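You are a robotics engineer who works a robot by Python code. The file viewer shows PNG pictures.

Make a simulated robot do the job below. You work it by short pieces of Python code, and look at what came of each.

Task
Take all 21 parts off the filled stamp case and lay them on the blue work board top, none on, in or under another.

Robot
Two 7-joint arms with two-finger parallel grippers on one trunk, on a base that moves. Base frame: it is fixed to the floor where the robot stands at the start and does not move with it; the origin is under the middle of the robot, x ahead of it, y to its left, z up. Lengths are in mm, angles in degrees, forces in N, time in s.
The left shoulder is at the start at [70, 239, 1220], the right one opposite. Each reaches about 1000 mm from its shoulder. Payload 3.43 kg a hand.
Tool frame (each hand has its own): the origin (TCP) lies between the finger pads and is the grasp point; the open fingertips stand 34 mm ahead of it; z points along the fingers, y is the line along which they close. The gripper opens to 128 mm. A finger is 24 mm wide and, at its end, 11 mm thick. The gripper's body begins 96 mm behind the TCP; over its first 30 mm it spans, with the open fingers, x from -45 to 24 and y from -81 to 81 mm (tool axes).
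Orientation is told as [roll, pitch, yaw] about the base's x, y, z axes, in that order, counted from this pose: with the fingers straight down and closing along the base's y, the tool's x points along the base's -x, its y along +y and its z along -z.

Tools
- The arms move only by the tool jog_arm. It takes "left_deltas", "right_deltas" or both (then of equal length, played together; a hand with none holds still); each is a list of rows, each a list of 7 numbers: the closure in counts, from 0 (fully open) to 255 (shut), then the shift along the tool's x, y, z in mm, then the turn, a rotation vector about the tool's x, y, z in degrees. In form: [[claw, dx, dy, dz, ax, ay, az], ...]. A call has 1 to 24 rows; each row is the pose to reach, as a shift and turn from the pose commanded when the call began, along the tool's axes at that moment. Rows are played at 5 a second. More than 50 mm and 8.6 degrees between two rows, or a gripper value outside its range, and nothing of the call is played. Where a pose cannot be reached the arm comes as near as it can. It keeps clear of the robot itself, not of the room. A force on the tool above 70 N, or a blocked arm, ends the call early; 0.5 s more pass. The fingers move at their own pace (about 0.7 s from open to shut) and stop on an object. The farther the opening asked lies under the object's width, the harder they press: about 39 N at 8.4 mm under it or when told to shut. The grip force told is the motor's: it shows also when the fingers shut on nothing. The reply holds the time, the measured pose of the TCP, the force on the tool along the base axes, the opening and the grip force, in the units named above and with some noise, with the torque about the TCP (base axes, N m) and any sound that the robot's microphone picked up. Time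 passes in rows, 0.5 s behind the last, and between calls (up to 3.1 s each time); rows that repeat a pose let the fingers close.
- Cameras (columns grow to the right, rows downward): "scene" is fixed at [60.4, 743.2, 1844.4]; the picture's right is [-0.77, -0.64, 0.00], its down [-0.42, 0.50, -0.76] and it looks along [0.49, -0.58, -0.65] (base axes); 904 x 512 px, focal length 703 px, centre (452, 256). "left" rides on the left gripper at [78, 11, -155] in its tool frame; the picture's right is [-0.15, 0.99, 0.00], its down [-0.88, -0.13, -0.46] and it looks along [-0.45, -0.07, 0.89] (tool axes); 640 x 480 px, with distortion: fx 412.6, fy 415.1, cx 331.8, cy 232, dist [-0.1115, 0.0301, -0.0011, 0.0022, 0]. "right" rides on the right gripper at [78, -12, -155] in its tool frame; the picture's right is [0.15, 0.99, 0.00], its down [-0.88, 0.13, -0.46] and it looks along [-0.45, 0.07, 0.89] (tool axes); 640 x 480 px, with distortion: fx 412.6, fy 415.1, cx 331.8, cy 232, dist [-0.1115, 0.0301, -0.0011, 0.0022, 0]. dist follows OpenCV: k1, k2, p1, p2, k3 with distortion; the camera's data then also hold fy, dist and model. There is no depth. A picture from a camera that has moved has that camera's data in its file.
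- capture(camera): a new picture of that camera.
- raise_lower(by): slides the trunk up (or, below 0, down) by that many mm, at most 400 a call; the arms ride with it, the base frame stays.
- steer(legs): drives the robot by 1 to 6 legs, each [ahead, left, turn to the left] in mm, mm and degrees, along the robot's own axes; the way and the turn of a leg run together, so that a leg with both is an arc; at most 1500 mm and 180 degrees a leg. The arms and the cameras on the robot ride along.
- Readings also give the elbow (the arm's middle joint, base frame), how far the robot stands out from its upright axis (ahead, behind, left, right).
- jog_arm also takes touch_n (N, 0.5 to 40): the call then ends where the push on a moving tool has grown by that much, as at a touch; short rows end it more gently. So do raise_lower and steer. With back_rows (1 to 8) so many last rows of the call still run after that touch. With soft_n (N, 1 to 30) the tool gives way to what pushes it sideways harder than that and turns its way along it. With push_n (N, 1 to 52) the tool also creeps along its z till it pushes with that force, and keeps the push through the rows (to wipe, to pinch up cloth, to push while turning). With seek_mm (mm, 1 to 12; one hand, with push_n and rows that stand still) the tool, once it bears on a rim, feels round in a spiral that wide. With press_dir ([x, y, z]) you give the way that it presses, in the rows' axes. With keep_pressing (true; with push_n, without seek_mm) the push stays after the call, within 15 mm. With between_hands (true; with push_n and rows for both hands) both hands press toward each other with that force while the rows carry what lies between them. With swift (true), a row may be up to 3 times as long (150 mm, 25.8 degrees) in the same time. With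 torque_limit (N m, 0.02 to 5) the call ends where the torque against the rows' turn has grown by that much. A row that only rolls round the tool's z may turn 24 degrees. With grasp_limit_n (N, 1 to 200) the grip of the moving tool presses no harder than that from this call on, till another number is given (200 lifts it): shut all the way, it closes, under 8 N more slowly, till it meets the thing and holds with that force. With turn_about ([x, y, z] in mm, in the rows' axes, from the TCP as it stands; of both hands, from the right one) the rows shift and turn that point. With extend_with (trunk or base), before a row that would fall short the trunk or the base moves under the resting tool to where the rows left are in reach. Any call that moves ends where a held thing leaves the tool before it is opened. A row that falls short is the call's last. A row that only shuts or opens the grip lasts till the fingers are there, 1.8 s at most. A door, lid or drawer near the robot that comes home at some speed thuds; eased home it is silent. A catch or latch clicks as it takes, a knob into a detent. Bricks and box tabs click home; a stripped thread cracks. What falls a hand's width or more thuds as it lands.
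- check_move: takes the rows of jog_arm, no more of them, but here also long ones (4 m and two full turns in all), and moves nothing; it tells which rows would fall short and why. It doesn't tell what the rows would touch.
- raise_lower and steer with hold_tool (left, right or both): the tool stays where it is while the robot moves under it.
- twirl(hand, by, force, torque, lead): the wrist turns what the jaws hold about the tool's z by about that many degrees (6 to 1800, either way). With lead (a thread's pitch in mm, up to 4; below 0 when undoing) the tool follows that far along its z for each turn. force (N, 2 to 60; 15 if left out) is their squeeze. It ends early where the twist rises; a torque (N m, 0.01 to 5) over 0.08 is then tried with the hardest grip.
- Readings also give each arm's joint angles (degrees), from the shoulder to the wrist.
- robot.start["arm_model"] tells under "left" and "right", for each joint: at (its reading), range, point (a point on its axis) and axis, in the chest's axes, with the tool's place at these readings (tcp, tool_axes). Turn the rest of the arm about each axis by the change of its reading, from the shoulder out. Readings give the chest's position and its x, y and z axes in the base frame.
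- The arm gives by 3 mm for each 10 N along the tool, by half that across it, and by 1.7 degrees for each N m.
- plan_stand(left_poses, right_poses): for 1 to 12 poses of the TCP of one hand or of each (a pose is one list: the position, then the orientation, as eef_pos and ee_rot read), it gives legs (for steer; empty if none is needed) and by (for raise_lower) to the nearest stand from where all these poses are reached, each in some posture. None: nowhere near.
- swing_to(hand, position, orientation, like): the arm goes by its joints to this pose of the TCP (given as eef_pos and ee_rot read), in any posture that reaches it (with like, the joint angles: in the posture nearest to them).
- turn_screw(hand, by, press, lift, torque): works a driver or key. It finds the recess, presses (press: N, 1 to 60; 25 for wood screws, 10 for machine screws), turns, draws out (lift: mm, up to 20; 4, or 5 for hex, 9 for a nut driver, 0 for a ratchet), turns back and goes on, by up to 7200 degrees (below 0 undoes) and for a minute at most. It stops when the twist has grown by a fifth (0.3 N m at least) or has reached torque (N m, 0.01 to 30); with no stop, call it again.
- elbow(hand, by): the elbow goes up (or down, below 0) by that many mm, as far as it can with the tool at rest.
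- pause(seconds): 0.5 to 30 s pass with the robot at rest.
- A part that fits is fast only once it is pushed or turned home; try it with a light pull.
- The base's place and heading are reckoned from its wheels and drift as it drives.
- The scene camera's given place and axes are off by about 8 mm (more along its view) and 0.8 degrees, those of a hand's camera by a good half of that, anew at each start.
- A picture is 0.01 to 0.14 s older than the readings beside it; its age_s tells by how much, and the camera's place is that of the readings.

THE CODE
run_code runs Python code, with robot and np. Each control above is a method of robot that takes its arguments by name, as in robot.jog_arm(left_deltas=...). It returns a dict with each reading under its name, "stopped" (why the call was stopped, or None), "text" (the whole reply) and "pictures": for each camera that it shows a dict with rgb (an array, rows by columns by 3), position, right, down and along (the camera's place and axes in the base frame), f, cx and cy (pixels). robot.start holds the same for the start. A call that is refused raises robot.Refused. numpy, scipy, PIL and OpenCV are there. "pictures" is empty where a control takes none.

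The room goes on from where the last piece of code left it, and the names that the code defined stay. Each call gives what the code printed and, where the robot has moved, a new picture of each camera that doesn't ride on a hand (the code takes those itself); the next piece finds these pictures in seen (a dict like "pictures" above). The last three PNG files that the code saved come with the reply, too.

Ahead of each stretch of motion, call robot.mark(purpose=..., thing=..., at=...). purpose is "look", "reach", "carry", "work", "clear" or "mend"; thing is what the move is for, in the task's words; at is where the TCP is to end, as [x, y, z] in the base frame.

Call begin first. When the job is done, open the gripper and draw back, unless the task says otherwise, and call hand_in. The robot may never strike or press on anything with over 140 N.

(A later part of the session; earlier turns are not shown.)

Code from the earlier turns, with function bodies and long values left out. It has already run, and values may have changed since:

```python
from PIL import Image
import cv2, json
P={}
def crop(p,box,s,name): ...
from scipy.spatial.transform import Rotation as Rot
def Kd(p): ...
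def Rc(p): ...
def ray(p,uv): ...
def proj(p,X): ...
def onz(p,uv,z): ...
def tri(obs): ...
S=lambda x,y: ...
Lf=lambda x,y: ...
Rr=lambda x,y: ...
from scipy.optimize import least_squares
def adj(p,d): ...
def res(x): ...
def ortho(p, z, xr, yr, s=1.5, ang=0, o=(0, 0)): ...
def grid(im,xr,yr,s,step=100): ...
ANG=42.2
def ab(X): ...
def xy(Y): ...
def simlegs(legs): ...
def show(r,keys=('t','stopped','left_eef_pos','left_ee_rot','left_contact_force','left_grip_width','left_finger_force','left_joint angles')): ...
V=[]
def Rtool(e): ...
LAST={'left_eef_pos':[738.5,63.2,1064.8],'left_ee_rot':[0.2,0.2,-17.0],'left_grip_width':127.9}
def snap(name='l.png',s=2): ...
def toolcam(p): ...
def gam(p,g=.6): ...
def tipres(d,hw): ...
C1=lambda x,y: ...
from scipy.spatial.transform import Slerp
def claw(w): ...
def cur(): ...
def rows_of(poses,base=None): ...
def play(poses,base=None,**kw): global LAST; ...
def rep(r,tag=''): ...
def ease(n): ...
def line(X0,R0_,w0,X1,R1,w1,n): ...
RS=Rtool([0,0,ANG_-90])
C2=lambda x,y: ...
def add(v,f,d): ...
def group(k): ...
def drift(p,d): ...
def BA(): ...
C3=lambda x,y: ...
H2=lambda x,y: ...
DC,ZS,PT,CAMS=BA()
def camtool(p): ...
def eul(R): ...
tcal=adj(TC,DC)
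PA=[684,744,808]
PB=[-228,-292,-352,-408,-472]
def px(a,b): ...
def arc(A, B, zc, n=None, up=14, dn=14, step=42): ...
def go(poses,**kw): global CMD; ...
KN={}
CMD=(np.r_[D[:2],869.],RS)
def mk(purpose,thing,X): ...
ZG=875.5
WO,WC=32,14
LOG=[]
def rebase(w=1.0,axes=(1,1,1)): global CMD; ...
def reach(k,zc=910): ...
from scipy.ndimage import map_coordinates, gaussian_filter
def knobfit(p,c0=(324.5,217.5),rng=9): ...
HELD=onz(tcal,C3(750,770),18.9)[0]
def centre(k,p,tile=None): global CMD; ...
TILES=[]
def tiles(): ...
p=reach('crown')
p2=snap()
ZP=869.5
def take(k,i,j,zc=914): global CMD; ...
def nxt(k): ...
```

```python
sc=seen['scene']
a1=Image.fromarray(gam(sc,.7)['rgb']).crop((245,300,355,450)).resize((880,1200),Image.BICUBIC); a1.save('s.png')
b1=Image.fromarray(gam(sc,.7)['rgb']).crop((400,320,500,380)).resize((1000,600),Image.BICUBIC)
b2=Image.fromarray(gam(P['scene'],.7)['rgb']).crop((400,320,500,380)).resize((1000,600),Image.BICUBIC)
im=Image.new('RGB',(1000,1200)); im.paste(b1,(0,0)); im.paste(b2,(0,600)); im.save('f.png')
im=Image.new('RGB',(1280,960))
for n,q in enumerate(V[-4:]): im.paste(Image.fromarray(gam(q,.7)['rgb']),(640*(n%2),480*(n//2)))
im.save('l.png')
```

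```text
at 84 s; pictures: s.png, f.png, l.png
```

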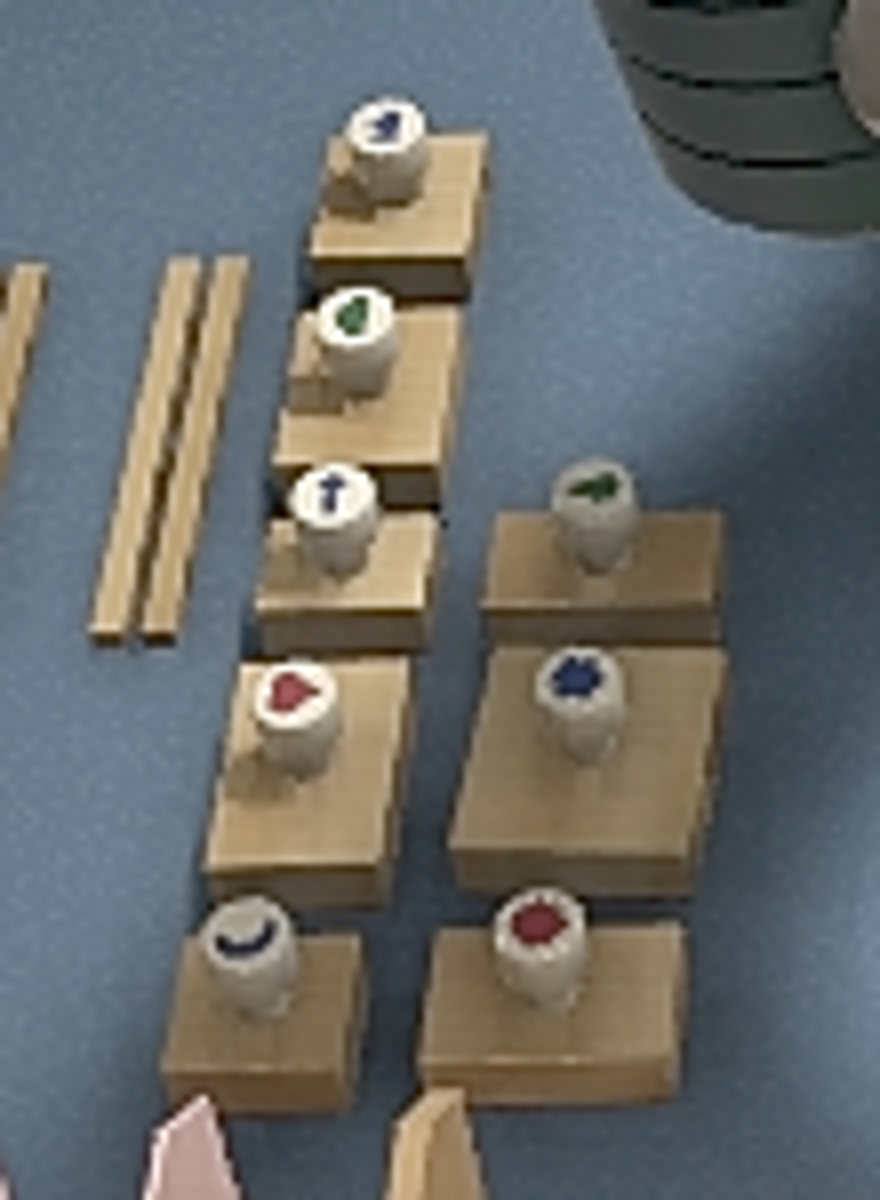

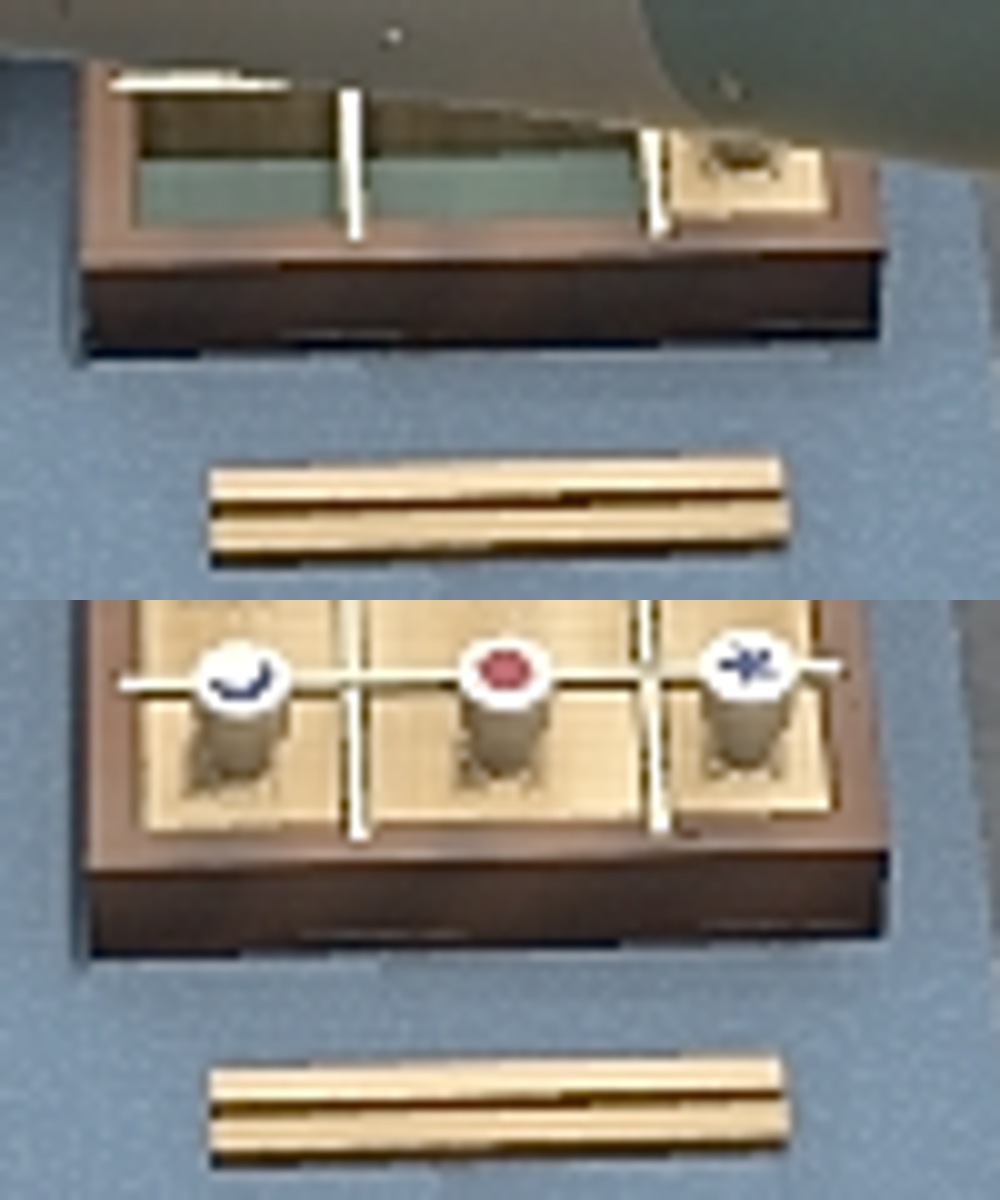

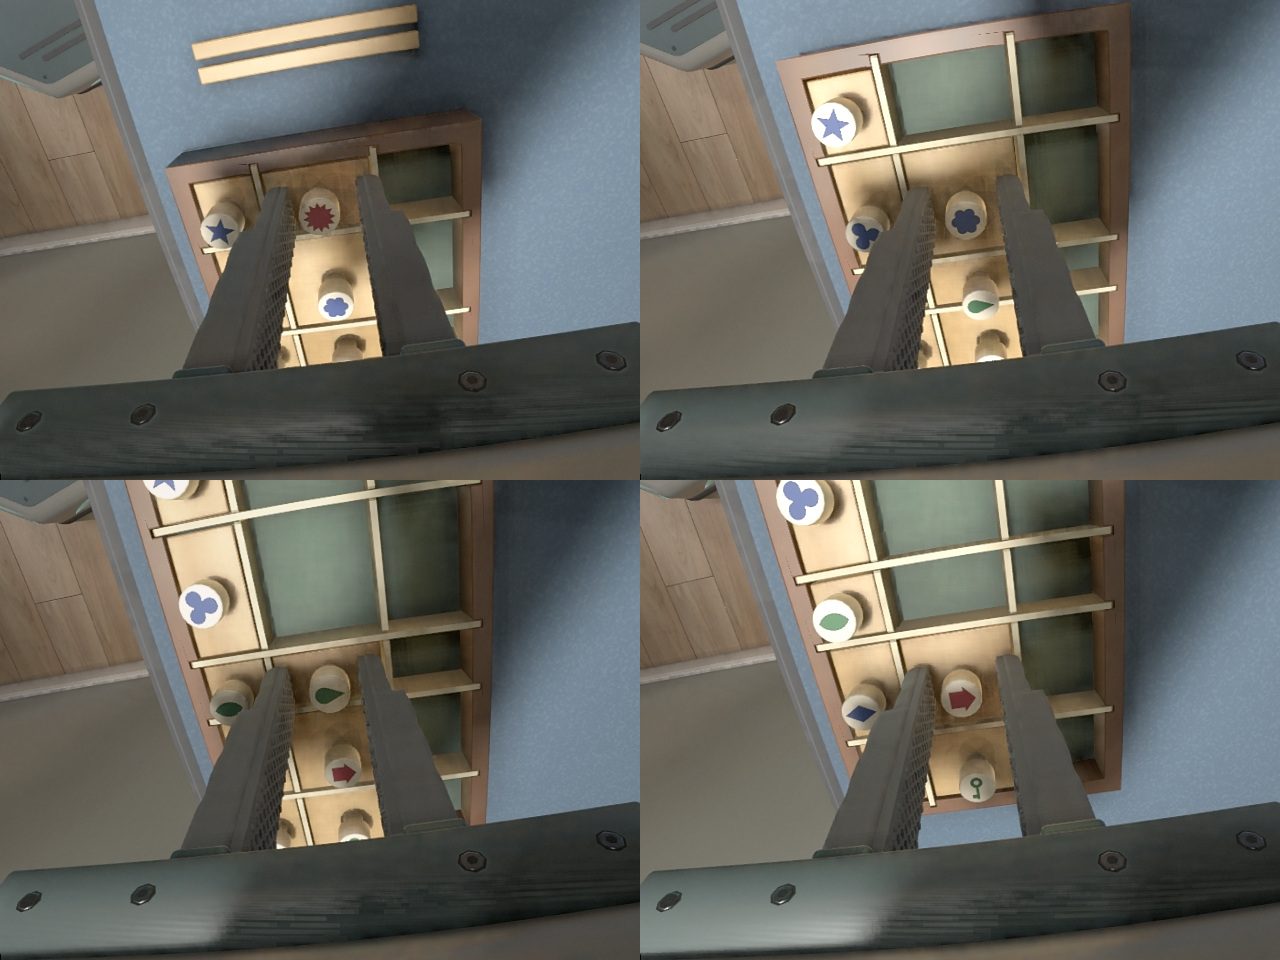

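```python
for k in ('house','key','star','trefoil','leaf','diamond','fish'): KN[k]=KN[k]+xy([1.5,0])
CMD=(CMD[0]+np.r_[xy([1.5,0]),0],RS)
def take(k,i,j,zc=920):
    global CMD
    G=np.r_[KN[k],ZG]
    D=xy([PA[i],PB[j],ZP+6])
    mk('carry',k+' stamp',np.r_[D[:2],ZP])
    rows=[(G,RS,WO-6),(G,RS,WC)]+[(G+[0,0,z],RS,WC) for z in (7,19,33)]
    rows+=[(X,RS,WC) for X in arc(G+[0,0,33],D,zc,up=11,dn=16)]
    r=go(rows); rep(r,'over '+k); LOG.append((k,np.array(r['left_eef_pos'])-D))
    assert not r['stopped'] and 16<r['left_grip_width']<20 and r['left_finger_force']>8 and abs(r['left_contact_force'][2])<4
    r=go([(D-[0,0,z],RS,WC) for z in (4,7,10,13,16)],touch_n=2.5); print('  down',ab(r['left_eef_pos']),r['left_contact_force'],str(r['stopped'])[:16])
    assert r['stopped'] and 'force on the tool changed' in r['stopped'] and abs(r['left_eef_pos'][2]-ZP)<4.5
    CMD=(np.r_[D[:2],r['left_eef_pos'][2]],RS); X0=CMD[0]
    mk('clear',k+' stamp',X0+[0,0,20])
    r=go([(X0,RS,WO),(X0+[0,0,7],RS,WO),(X0+[0,0,20],RS,WO)]); assert not r['stopped']
    LOG.append(('clear',np.array(r['left_eef_pos'])-CMD[0])); rebase(.4,(0,0,1))
take('house',1,3); nxt('key')
take('key',1,4); nxt('star')
take('star',0,0); nxt('trefoil')
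tiles()
```

```text
over house t 87.9 ab [ 745.5 -407.2  876.8] rot [0.2, -0.1, -47.4] F [0.1, 0.1, -0.1] w 18.0 g 15.9  []
  down [ 744.34 -406.7   870.3 ] [-0.1, 0.0, -0.2] stopped in row 4
at key t 93.0 ab [ 499.4 -620.3  879.1] rot [0.0, 0.0, -47.5] F [0.2, 0.1, -0.3] w 32.8 g 0.0  []
  knob key [329.5 215.5] 0.79 tool offset [0.85 2.39]
over key t 96.4 ab [ 748.4 -470.9  874.1] rot [-0.1, 0.1, -47.5] F [0.6, 0.0, -0.5] w 17.5 g 15.7  []
  down [ 747.47 -470.83  872.6 ] [-0.2, 0.5, -0.5] stopped in row 3
at star t 101.5 ab [ 457.  -426.6  874.7] rot [-0.1, 0.1, -47.5] F [0.5, 0.4, -0.7] w 31.6 g 0.0  []
  knob star [317.25 221.5 ] 0.53 tool offset [-1.26 -3.59]
Traceback (most recent call last):
  File "code27", line 20, in <module>
    take('key',1,4); nxt('star')
                     ~~~^^^^^^^^
  File "code25", line 19, in nxt
    p=reach(k); centre(k,p); return p
                ~~~~~~^^^^^
  File "code23", line 21, in centre
    assert abs(o[1])<3.2 and abs(o[0])<3.6
           ^^^^^^^^^^^^^^^^^^^^^^^^^^^^^^^
AssertionError
at 101 s; pictures: scene
```

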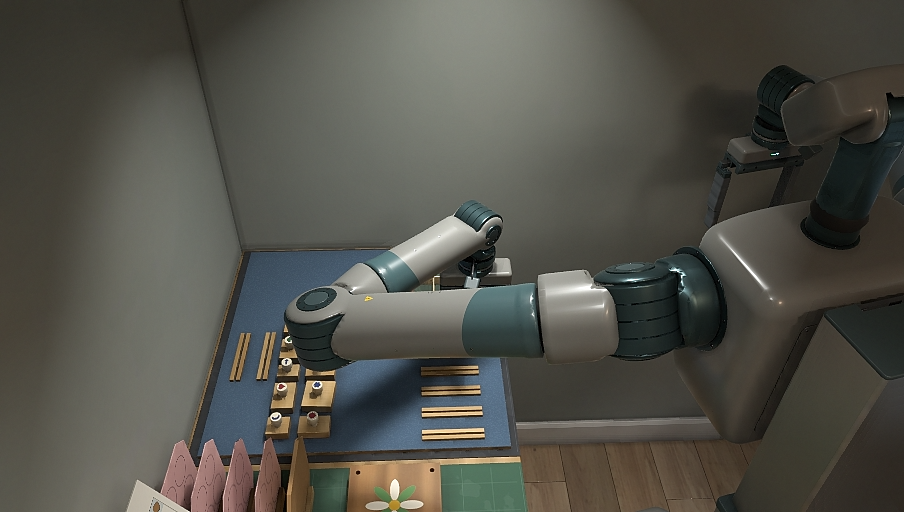

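```python
p=V[-1]; Image.fromarray(gam(p,.7)['rgb']).resize((1280,960),Image.BICUBIC).save('l.png')
print(ab(camtool(p)[0]),LAST['left_joint angles'],LAST['left_elbow'])
```

```text
[ 457.17 -427.37  875.06] [56.6, 67.3, -69.8, 132.0, 73.4, -90.1, 48.9] [627.7, 328.4, 1122.0]
at 101 s; pictures: l.png
```

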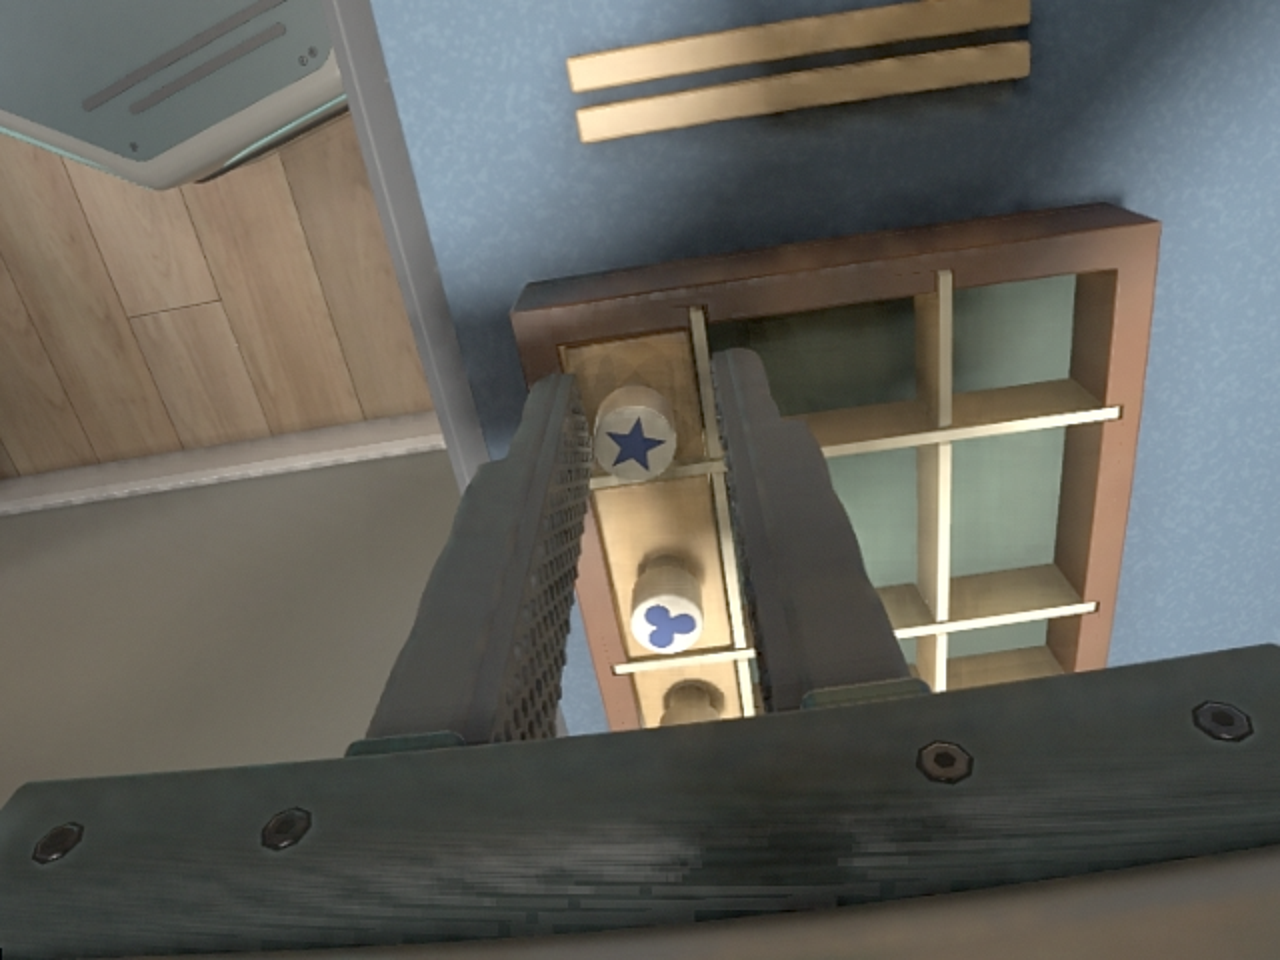

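```python
def centre(k,p,gain=.7):
    global CMD
    uv,sc=knobfit(p); o=onz(tcal,uv,18.9)[0]-HELD
    print('  knob',k,uv,round(sc,2),'tool offset',o[:2])
    assert abs(o[1])<4 and abs(o[0])<3.8
    e=RS@np.array([.5*o[0],gain*o[1],0])
    CMD=(np.r_[KN[k]-e[:2],CMD[0][2]],RS)
    im=cv2.resize(gam(p,.55)['rgb'][150:280,260:390],None,fx=3,fy=3,interpolation=cv2.INTER_CUBIC)
    cv2.ellipse(im,(int((uv[0]-260+.5)*3),int((uv[1]-150+.5)*3)),(62,57),0,0,360,(255,0,0),1); TILES.append(im)
centre('star',p,1.0)
take('star',0,0); nxt('trefoil')
take('trefoil',0,1); nxt('leaf')
take('leaf',0,2); nxt('diamond')
take('diamond',0,3); p=nxt('fish')
tiles(); Image.fromarray(gam(p,.7)['rgb']).resize((1280,960),Image.BICUBIC).save('l.png')
```

```text
knob star [317.25 221.5 ] 0.53 tool offset [-1.26 -3.59]
over star t 105.0 ab [ 681.6 -224.3  874.7] rot [0.1, 0.0, -47.7] F [-0.2, 0.1, -0.1] w 18.1 g 16.4  []
  down [ 682.49 -224.95  869.4 ] [0.3, -0.8, 0.6] stopped in row 4
at trefoil t 110.4 ab [ 451.9 -476.3  878.3] rot [0.1, -0.2, -47.5] F [0.3, 0.1, 0.6] w 31.6 g 0.1  []
  knob trefoil [328.25 218.  ] 0.69 tool offset [-0.3   1.64]
over trefoil t 113.9 ab [ 682.8 -290.1  874.8] rot [0.0, -0.2, -47.5] F [0.5, 0.4, -0.5] w 17.7 g 15.8  []
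  down [ 683.14 -290.34  871.7 ] [0.3, -0.1, 0.7] stopped in row 3
at leaf t 119.1 ab [ 453.6 -525.   875.6] rot [0.0, -0.1, -47.5] F [-0.2, 0.4, -0.8] w 31.3 g 0.0  []
  knob leaf [325.  221.5] 0.68 tool offset [-1.8 -0.1]
over leaf t 122.9 ab [ 681.5 -353.4  873.3] rot [0.1, -0.1, -47.5] F [0.1, -0.3, 0.1] w 17.8 g 15.1  []
  down [ 681.57 -350.87  869.9 ] [-0.3, -0.9, 1.8] stopped in row 4
at diamond t 128.6 ab [ 454.4 -573.5  876.4] rot [0.0, -0.1, -47.5] F [-0.2, -0.4, 0.4] w 31.8 g 0.0  []
  knob diamond [322.  211.5] 0.79 tool offset [ 3.31 -0.65]
over diamond t 132.1 ab [ 682.8 -405.8  873.9] rot [0.0, -0.1, -47.5] F [-0.1, -0.1, 0.0] w 17.8 g 15.1  []
  down [ 683.95 -406.61  870.2 ] [1.3, 0.1, 0.5] stopped in row 3
at fish t 137.7 ab [ 453.4 -622.3  876.5] rot [0.0, -0.1, -47.5] F [-0.2, 0.0, 0.6] w 32.8 g 0.1  []
  knob fish [327.25 215.5 ] 0.91 tool offset [1.   1.38]
at 138 s; pictures: scene, f.png, l.png
```

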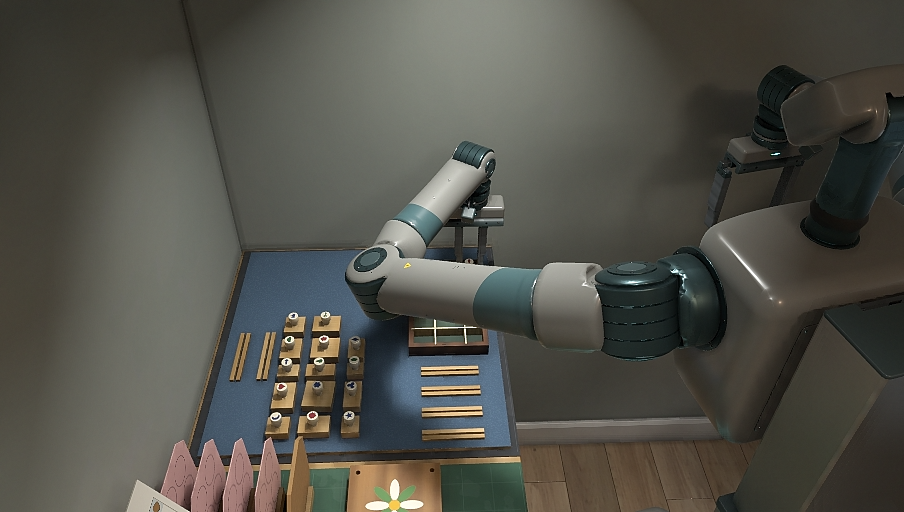

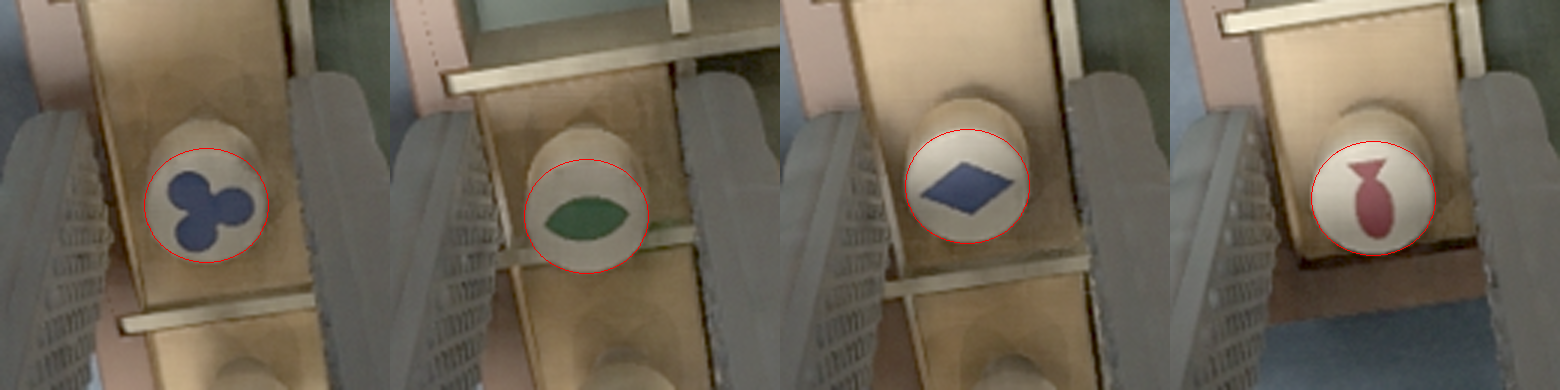

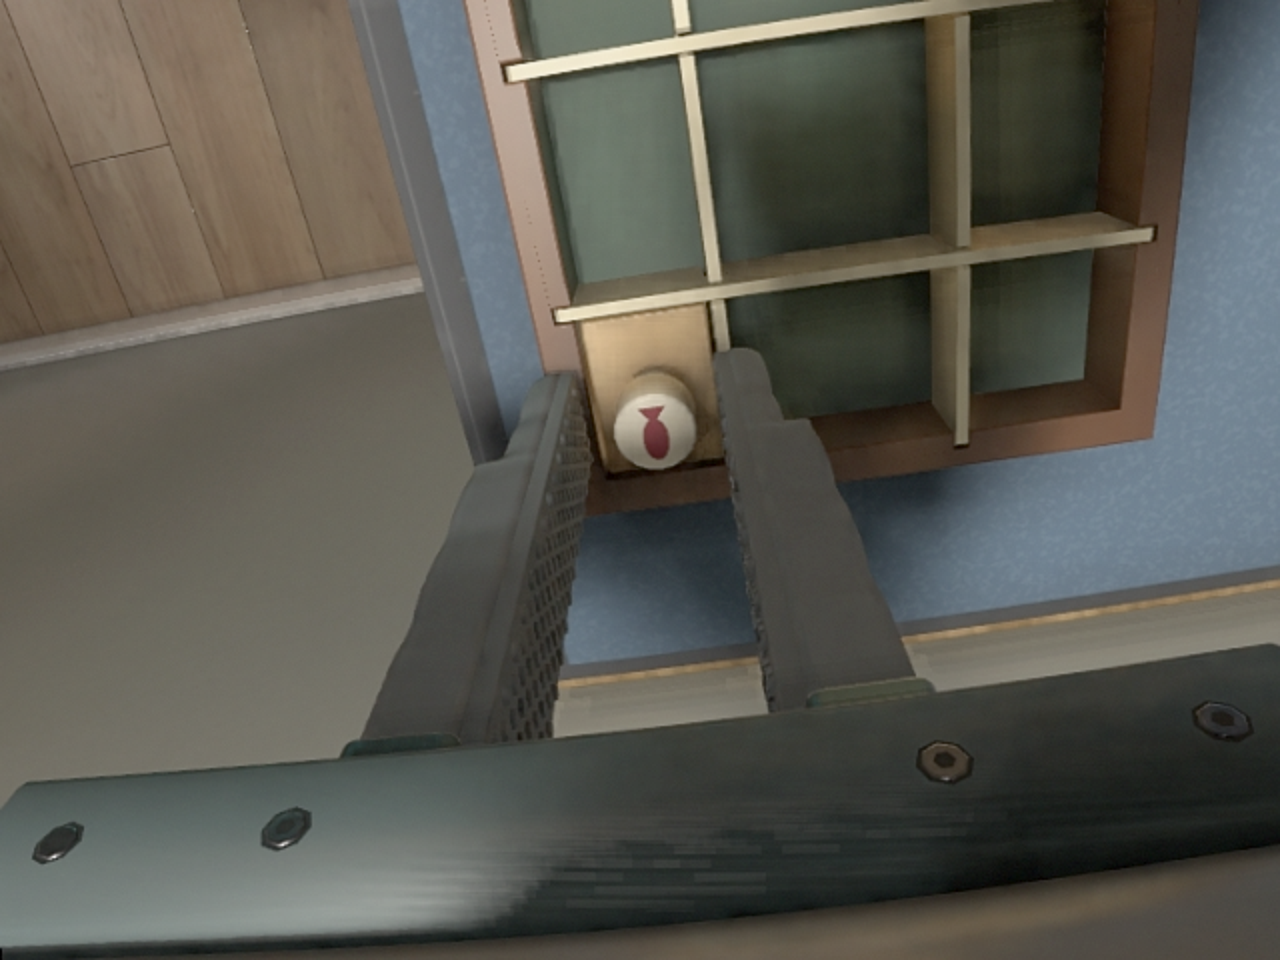

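```python
def cal(p): return adj(p,DC)
c=cal(p)
for k,uv in {'short3f':(507,73),'short4f':(556,316),'short4':(1154,233),'x14':(963,256),'x24':(715,292),'x23':(684,43),'long1b':(961,443),'c_top_crown':(1154,437)}.items():
    print(k,ab(onz(c,H2(*uv),834.1))[0],ab(PT[k]) if k in PT else '')
def below(c,top,bot,zt=834.1):
    X=onz(c,top,zt)[0]; zs=np.arange(800,834,.1); e=[np.linalg.norm(proj(c,[X[0],X[1],z])[0]-bot) for z in zs]; return zs[np.argmin(e)],min(e)
print(below(c,H2(1120,409),H2(1085,380)),below(c,H2(957,247),H2(929,235)),below(c,H2(1133,228),H2(1098,212)))
xr,yr=(410,600),(-670,-500)
Image.fromarray(gam({'rgb':ortho(c,834.1,xr,yr,7,ANG)},.7)['rgb']).save('f.png')
take('fish',0,4)
p=snap()
```

```text
short3f [ 434.03 -543.4   834.1 ] [ 431.39 -545.02  834.09]
short4f [ 433.91 -598.05  834.1 ] [ 432.19 -600.49  834.09]
short4 [ 577.58 -597.85  834.1 ] [ 577.06 -598.52  834.09]
x14 [ 531.26 -597.52  834.1 ] [ 530.08 -598.52  834.09]
x24 [ 472.33 -597.95  834.1 ] 
x23 [ 472.39 -543.44  834.1 ] [ 470.75 -543.83  834.09]
long1b [ 531.24 -646.57  834.1 ] [ 531.08 -648.04  834.09]
c_top_crown [ 583.75 -652.57  834.1 ] [ 583.82 -653.75  834.25]
(np.float64(813.7000000000031), np.float64(0.09928354597360664)) (np.float64(814.5000000000033), np.float64(2.9814547065164545)) (np.float64(816.1000000000037), np.float64(0.8861313522247576))
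over fish t 142.0 ab [ 683.7 -470.4  877.2] rot [0.1, -0.1, -47.5] F [0.3, -0.3, 0.2] w 17.5 g 15.2  []
  down [ 683.25 -467.67  871.  ] [0.0, 0.0, 2.1] stopped in row 4
at 145 s; pictures: scene, f.png, l.png
```

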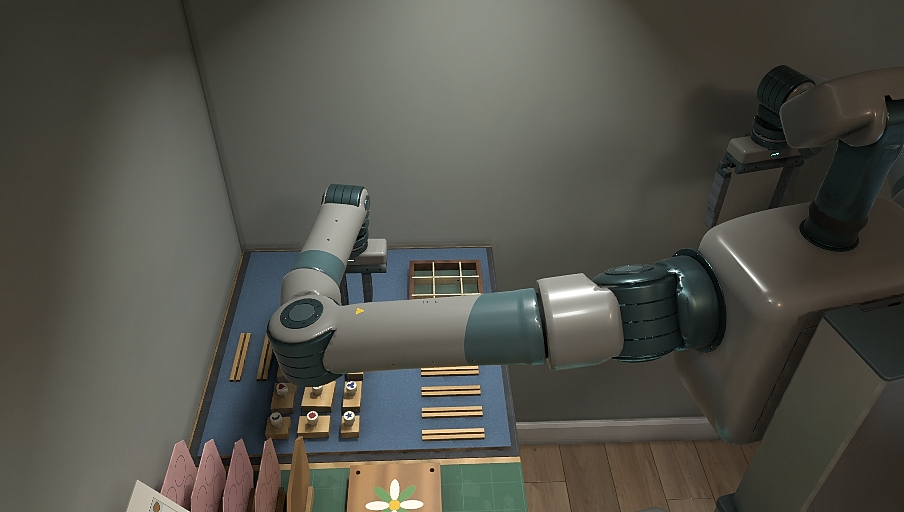

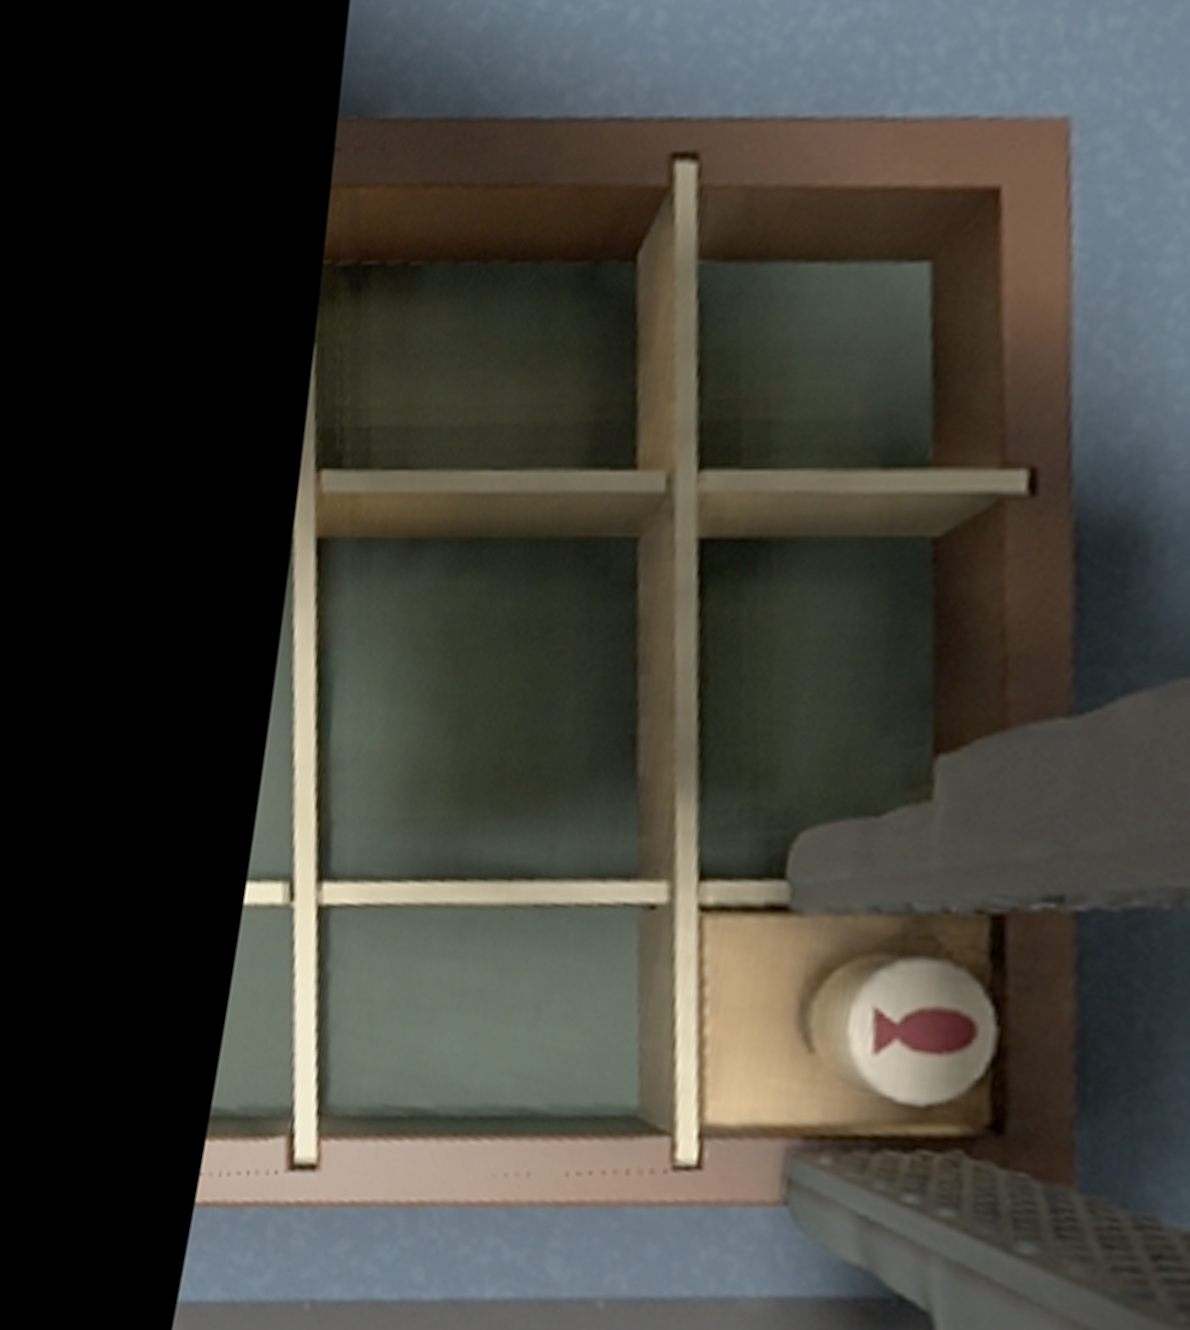

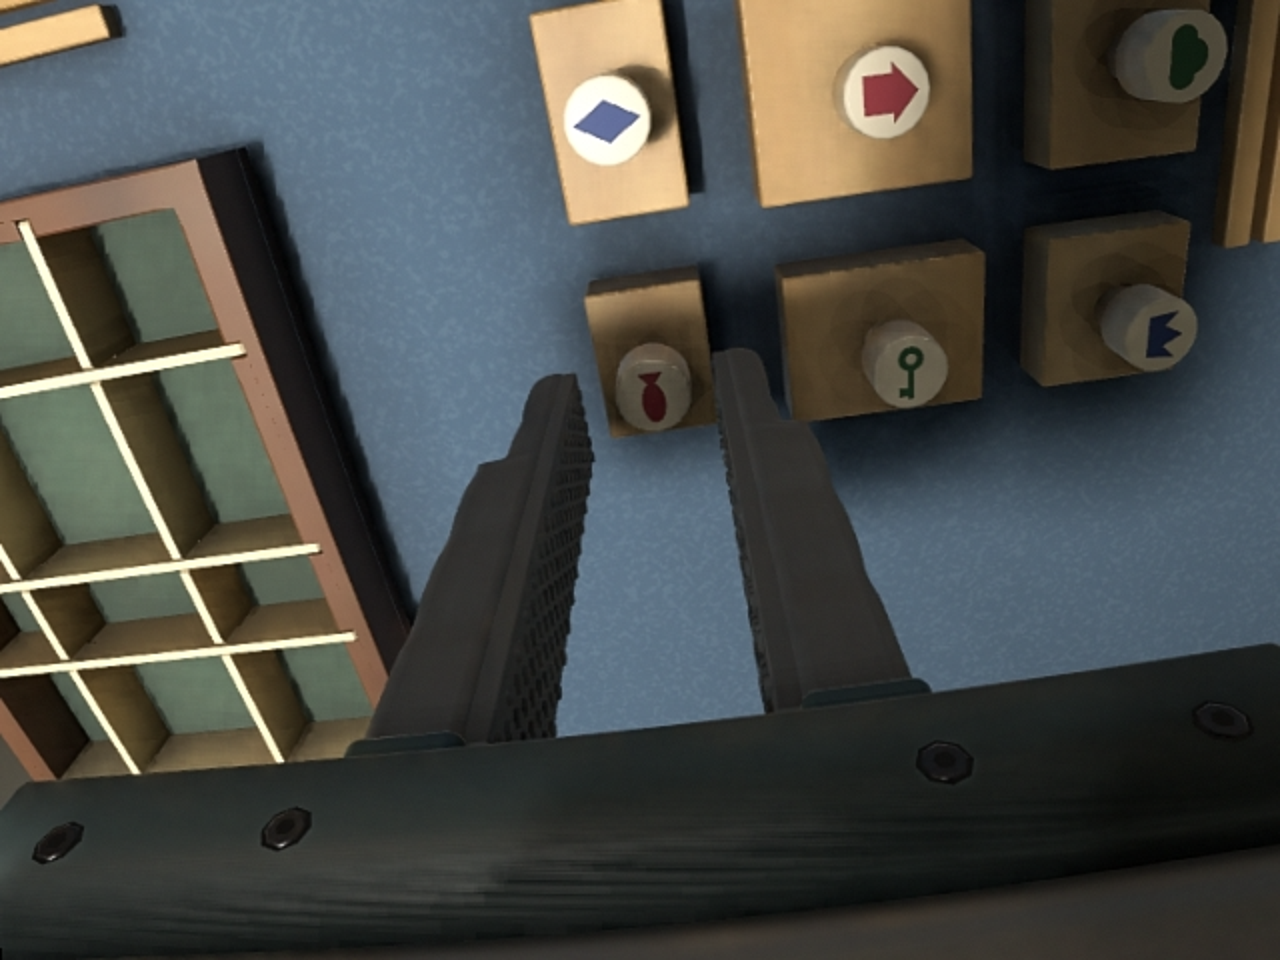

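```python
RD=Rtool([0,0,42.3])
def blend(path,Ra,Rb,wa,wb,i0=0,i1=None):
    n=len(path); i1=n if i1 is None else i1; sl=Slerp([0,1],Rot.from_matrix([Ra,Rb])); out=[]
    for i,X in enumerate(path):
        t=float(np.clip((i+1-i0)/(i1-i0),0,1)); out.append((X,sl(t).as_matrix(),wa+(wb-wa)*t))
    return out
ZD=860.
G=xy([505.5,-597.8,ZD])
path=arc(CMD[0],G+[0,0,22],906,n=12,up=12,dn=18)+[G+[0,0,10],G+[0,0,3],G]
rows=blend(path,RS,RD,32,20,0,12)
print(robot.check_move(left_deltas=rows_of(rows,CMD))['text'])
mk('reach','short divider',G)
r=go(rows); rep(r); print(r['left_joint angles'],r['left_elbow'])
p=snap()
crop(gam(p,.55),(200,60,440,360),4,'f.png')
```

```text
every row is in reach
 t 148.3 ab [ 506.2 -593.9  861.2] rot [0.2, 0.1, 42.5] F [0.1, 0.7, 0.8] w 20.7 g 0.2  []
[55.7, 49.6, -57.4, 99.3, 69.3, -98.0, 118.4] [659.6, 216.5, 1063.8]
at 148 s; pictures: scene, l.png, f.png
```

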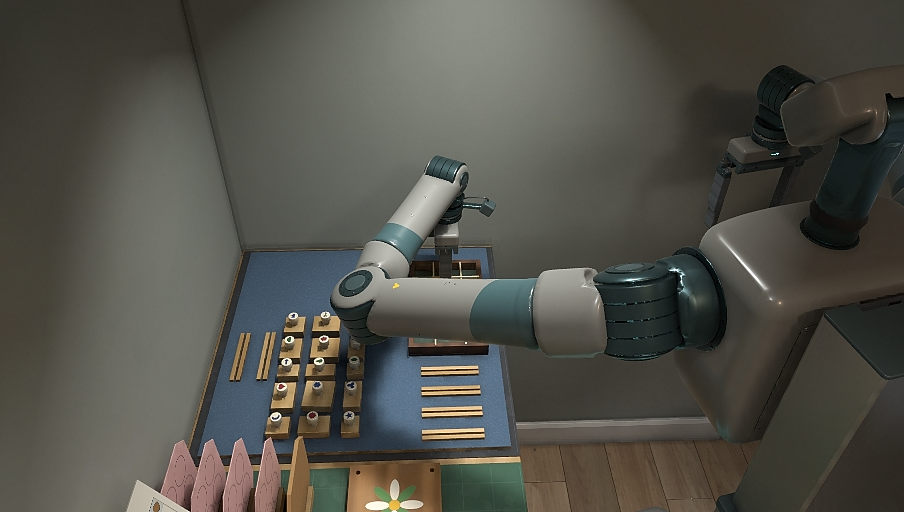

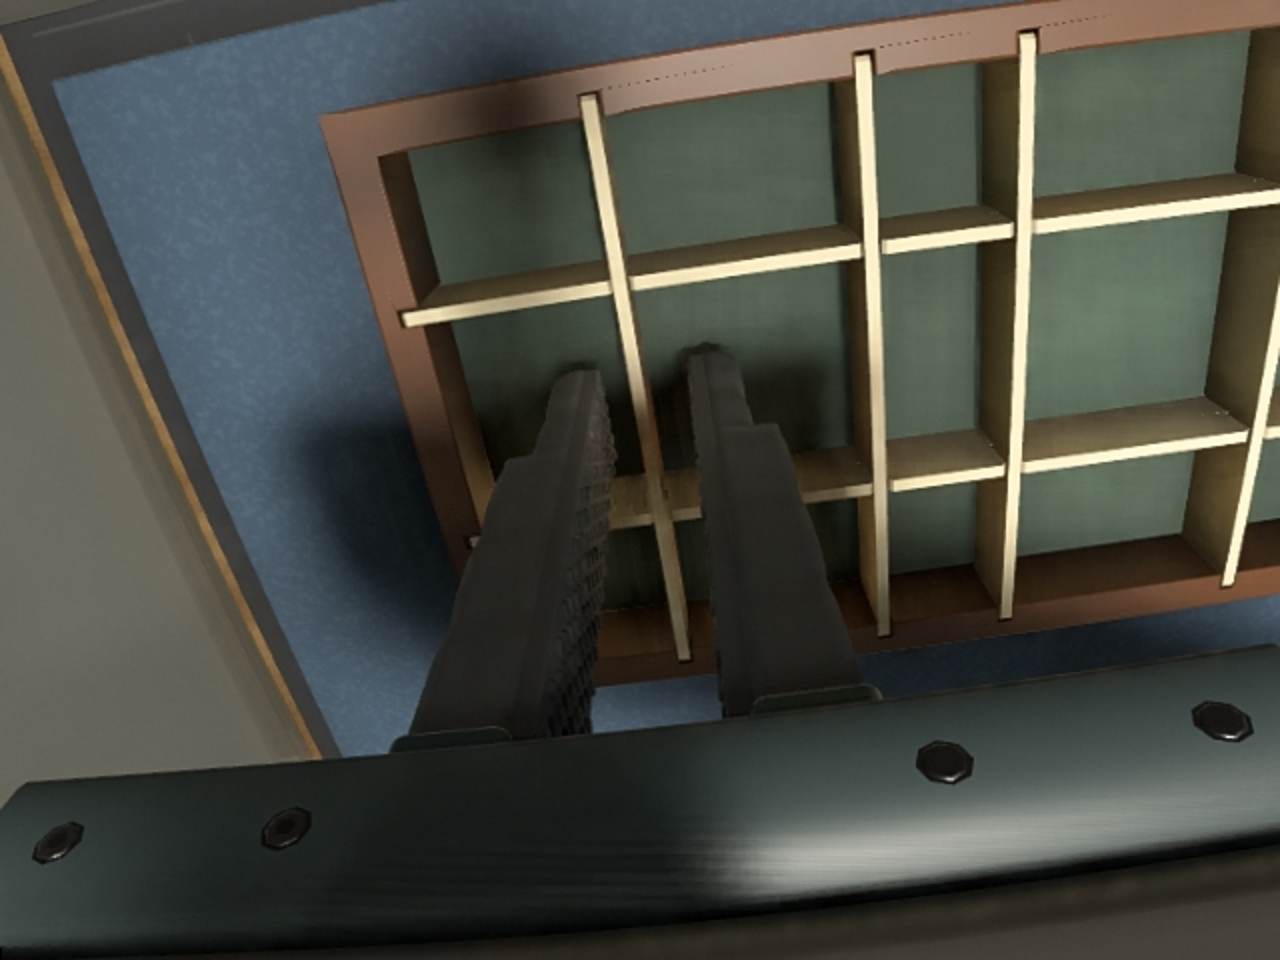

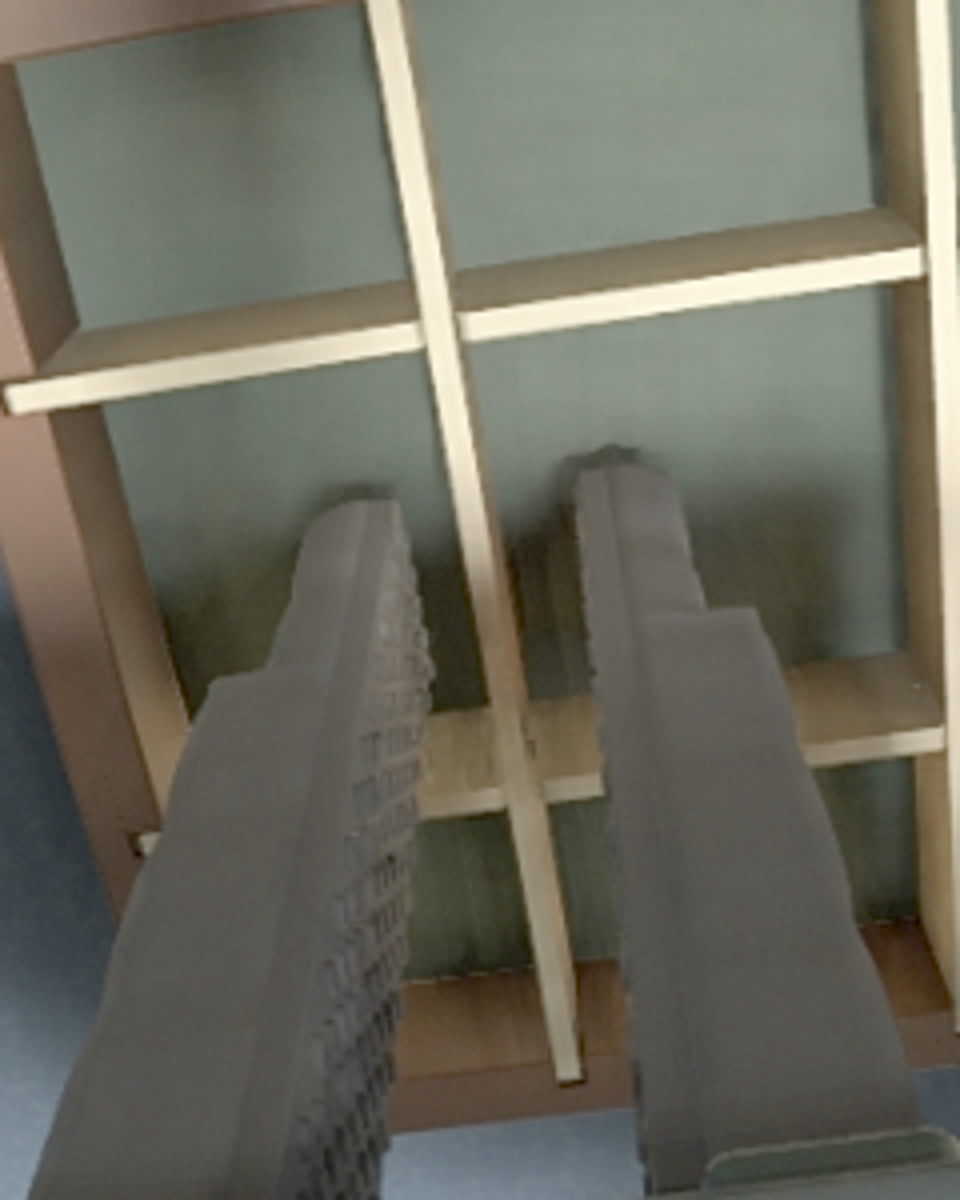

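```python
ft={'short4f':(589,96),'short4':(684,660),'short3f':(863.5,55),'short3':(884,634),'short2f':(1028,34),'short2':(1005.5,617),'short1':(1227,585),'c_top_fish':(318,115),'x23':(871,248),'x22':(1023,228),'x13':(880,488),'x12':(1013,468),'x14':(661,517)}
def casefit(p,ft,f=H2):
    M=np.array([PT[k] for k in ft]); uv=np.array([f(*v) for v in ft.values()]); m0=M.mean(0); c=cal(p)
    def tr(x,M): return (M-m0)@Rot.from_euler('z',x[3],degrees=True).as_matrix().T+m0+x[:3]
    s=least_squares(lambda x:(proj(c,tr(x,M))-uv).ravel(),np.zeros(4)); print('case shift',ab(s.x[:3]),'turn',s.x[3],'rms',np.sqrt(np.mean(s.fun**2)))
    Xc,Rm=camtool(p); zt=(Rm.T@(tr(s.x,PT['x14'][None])[0]-Xc))[2]
    return Xc[2]-(834.1+s.x[2])
zt=casefit(p,ft); print('rim below TCP',zt,ab(camtool(p)[0]))
E=onz(tcal,[H2(589,96),H2(620,284),H2(661,517),H2(684,660)],zt); print(E)
print(onz(tcal,[H2(581,97),H2(597,95)],zt))
```

```text
case shift [ 3.62  4.08 -0.66] turn -0.5165344061973519 rms 0.968716612011936
rim below TCP 27.594835363794118 [ 507.14 -593.87  861.03]
[[ 71.66  -0.96  27.59]
 [ 32.61  -1.32  27.59]
 [-27.05  -1.34  27.59]
 [-73.46  -2.03  27.59]]
[[71.74 -2.6  27.59]
 [71.59  0.67 27.59]]
at 148 s; pictures: none, as the robot has not moved
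```

```python
RD=Rtool([0,0,41.9])
G1=CMD[0]+xy([0,-1.3,-1.5])
mk('carry','short divider',xy([765,-659,849]))
r=go([(G1,RD,12),(G1,RD,0)],grasp_limit_n=20); rep(r)
r=go([(G1+[0,0,z],RD,0) for z in (4,10,17,24,31)],touch_n=6); rep(r)
p=snap()
crop(gam(p,.55),(200,20,440,360),4,'f.png')
```

```text
t 150.0 ab [ 505.9 -596.9  860.1] rot [-0.1, 0.1, 42.0] F [2.2, -0.8, 2.1] w 2.3 g 18.3  []
 t 151.8 ab [ 503.8 -595.3  888.3] rot [0.0, 0.2, 41.9] F [0.1, 0.1, -0.4] w 2.3 g 18.3  []
at 152 s; pictures: scene, l.png, f.png
```

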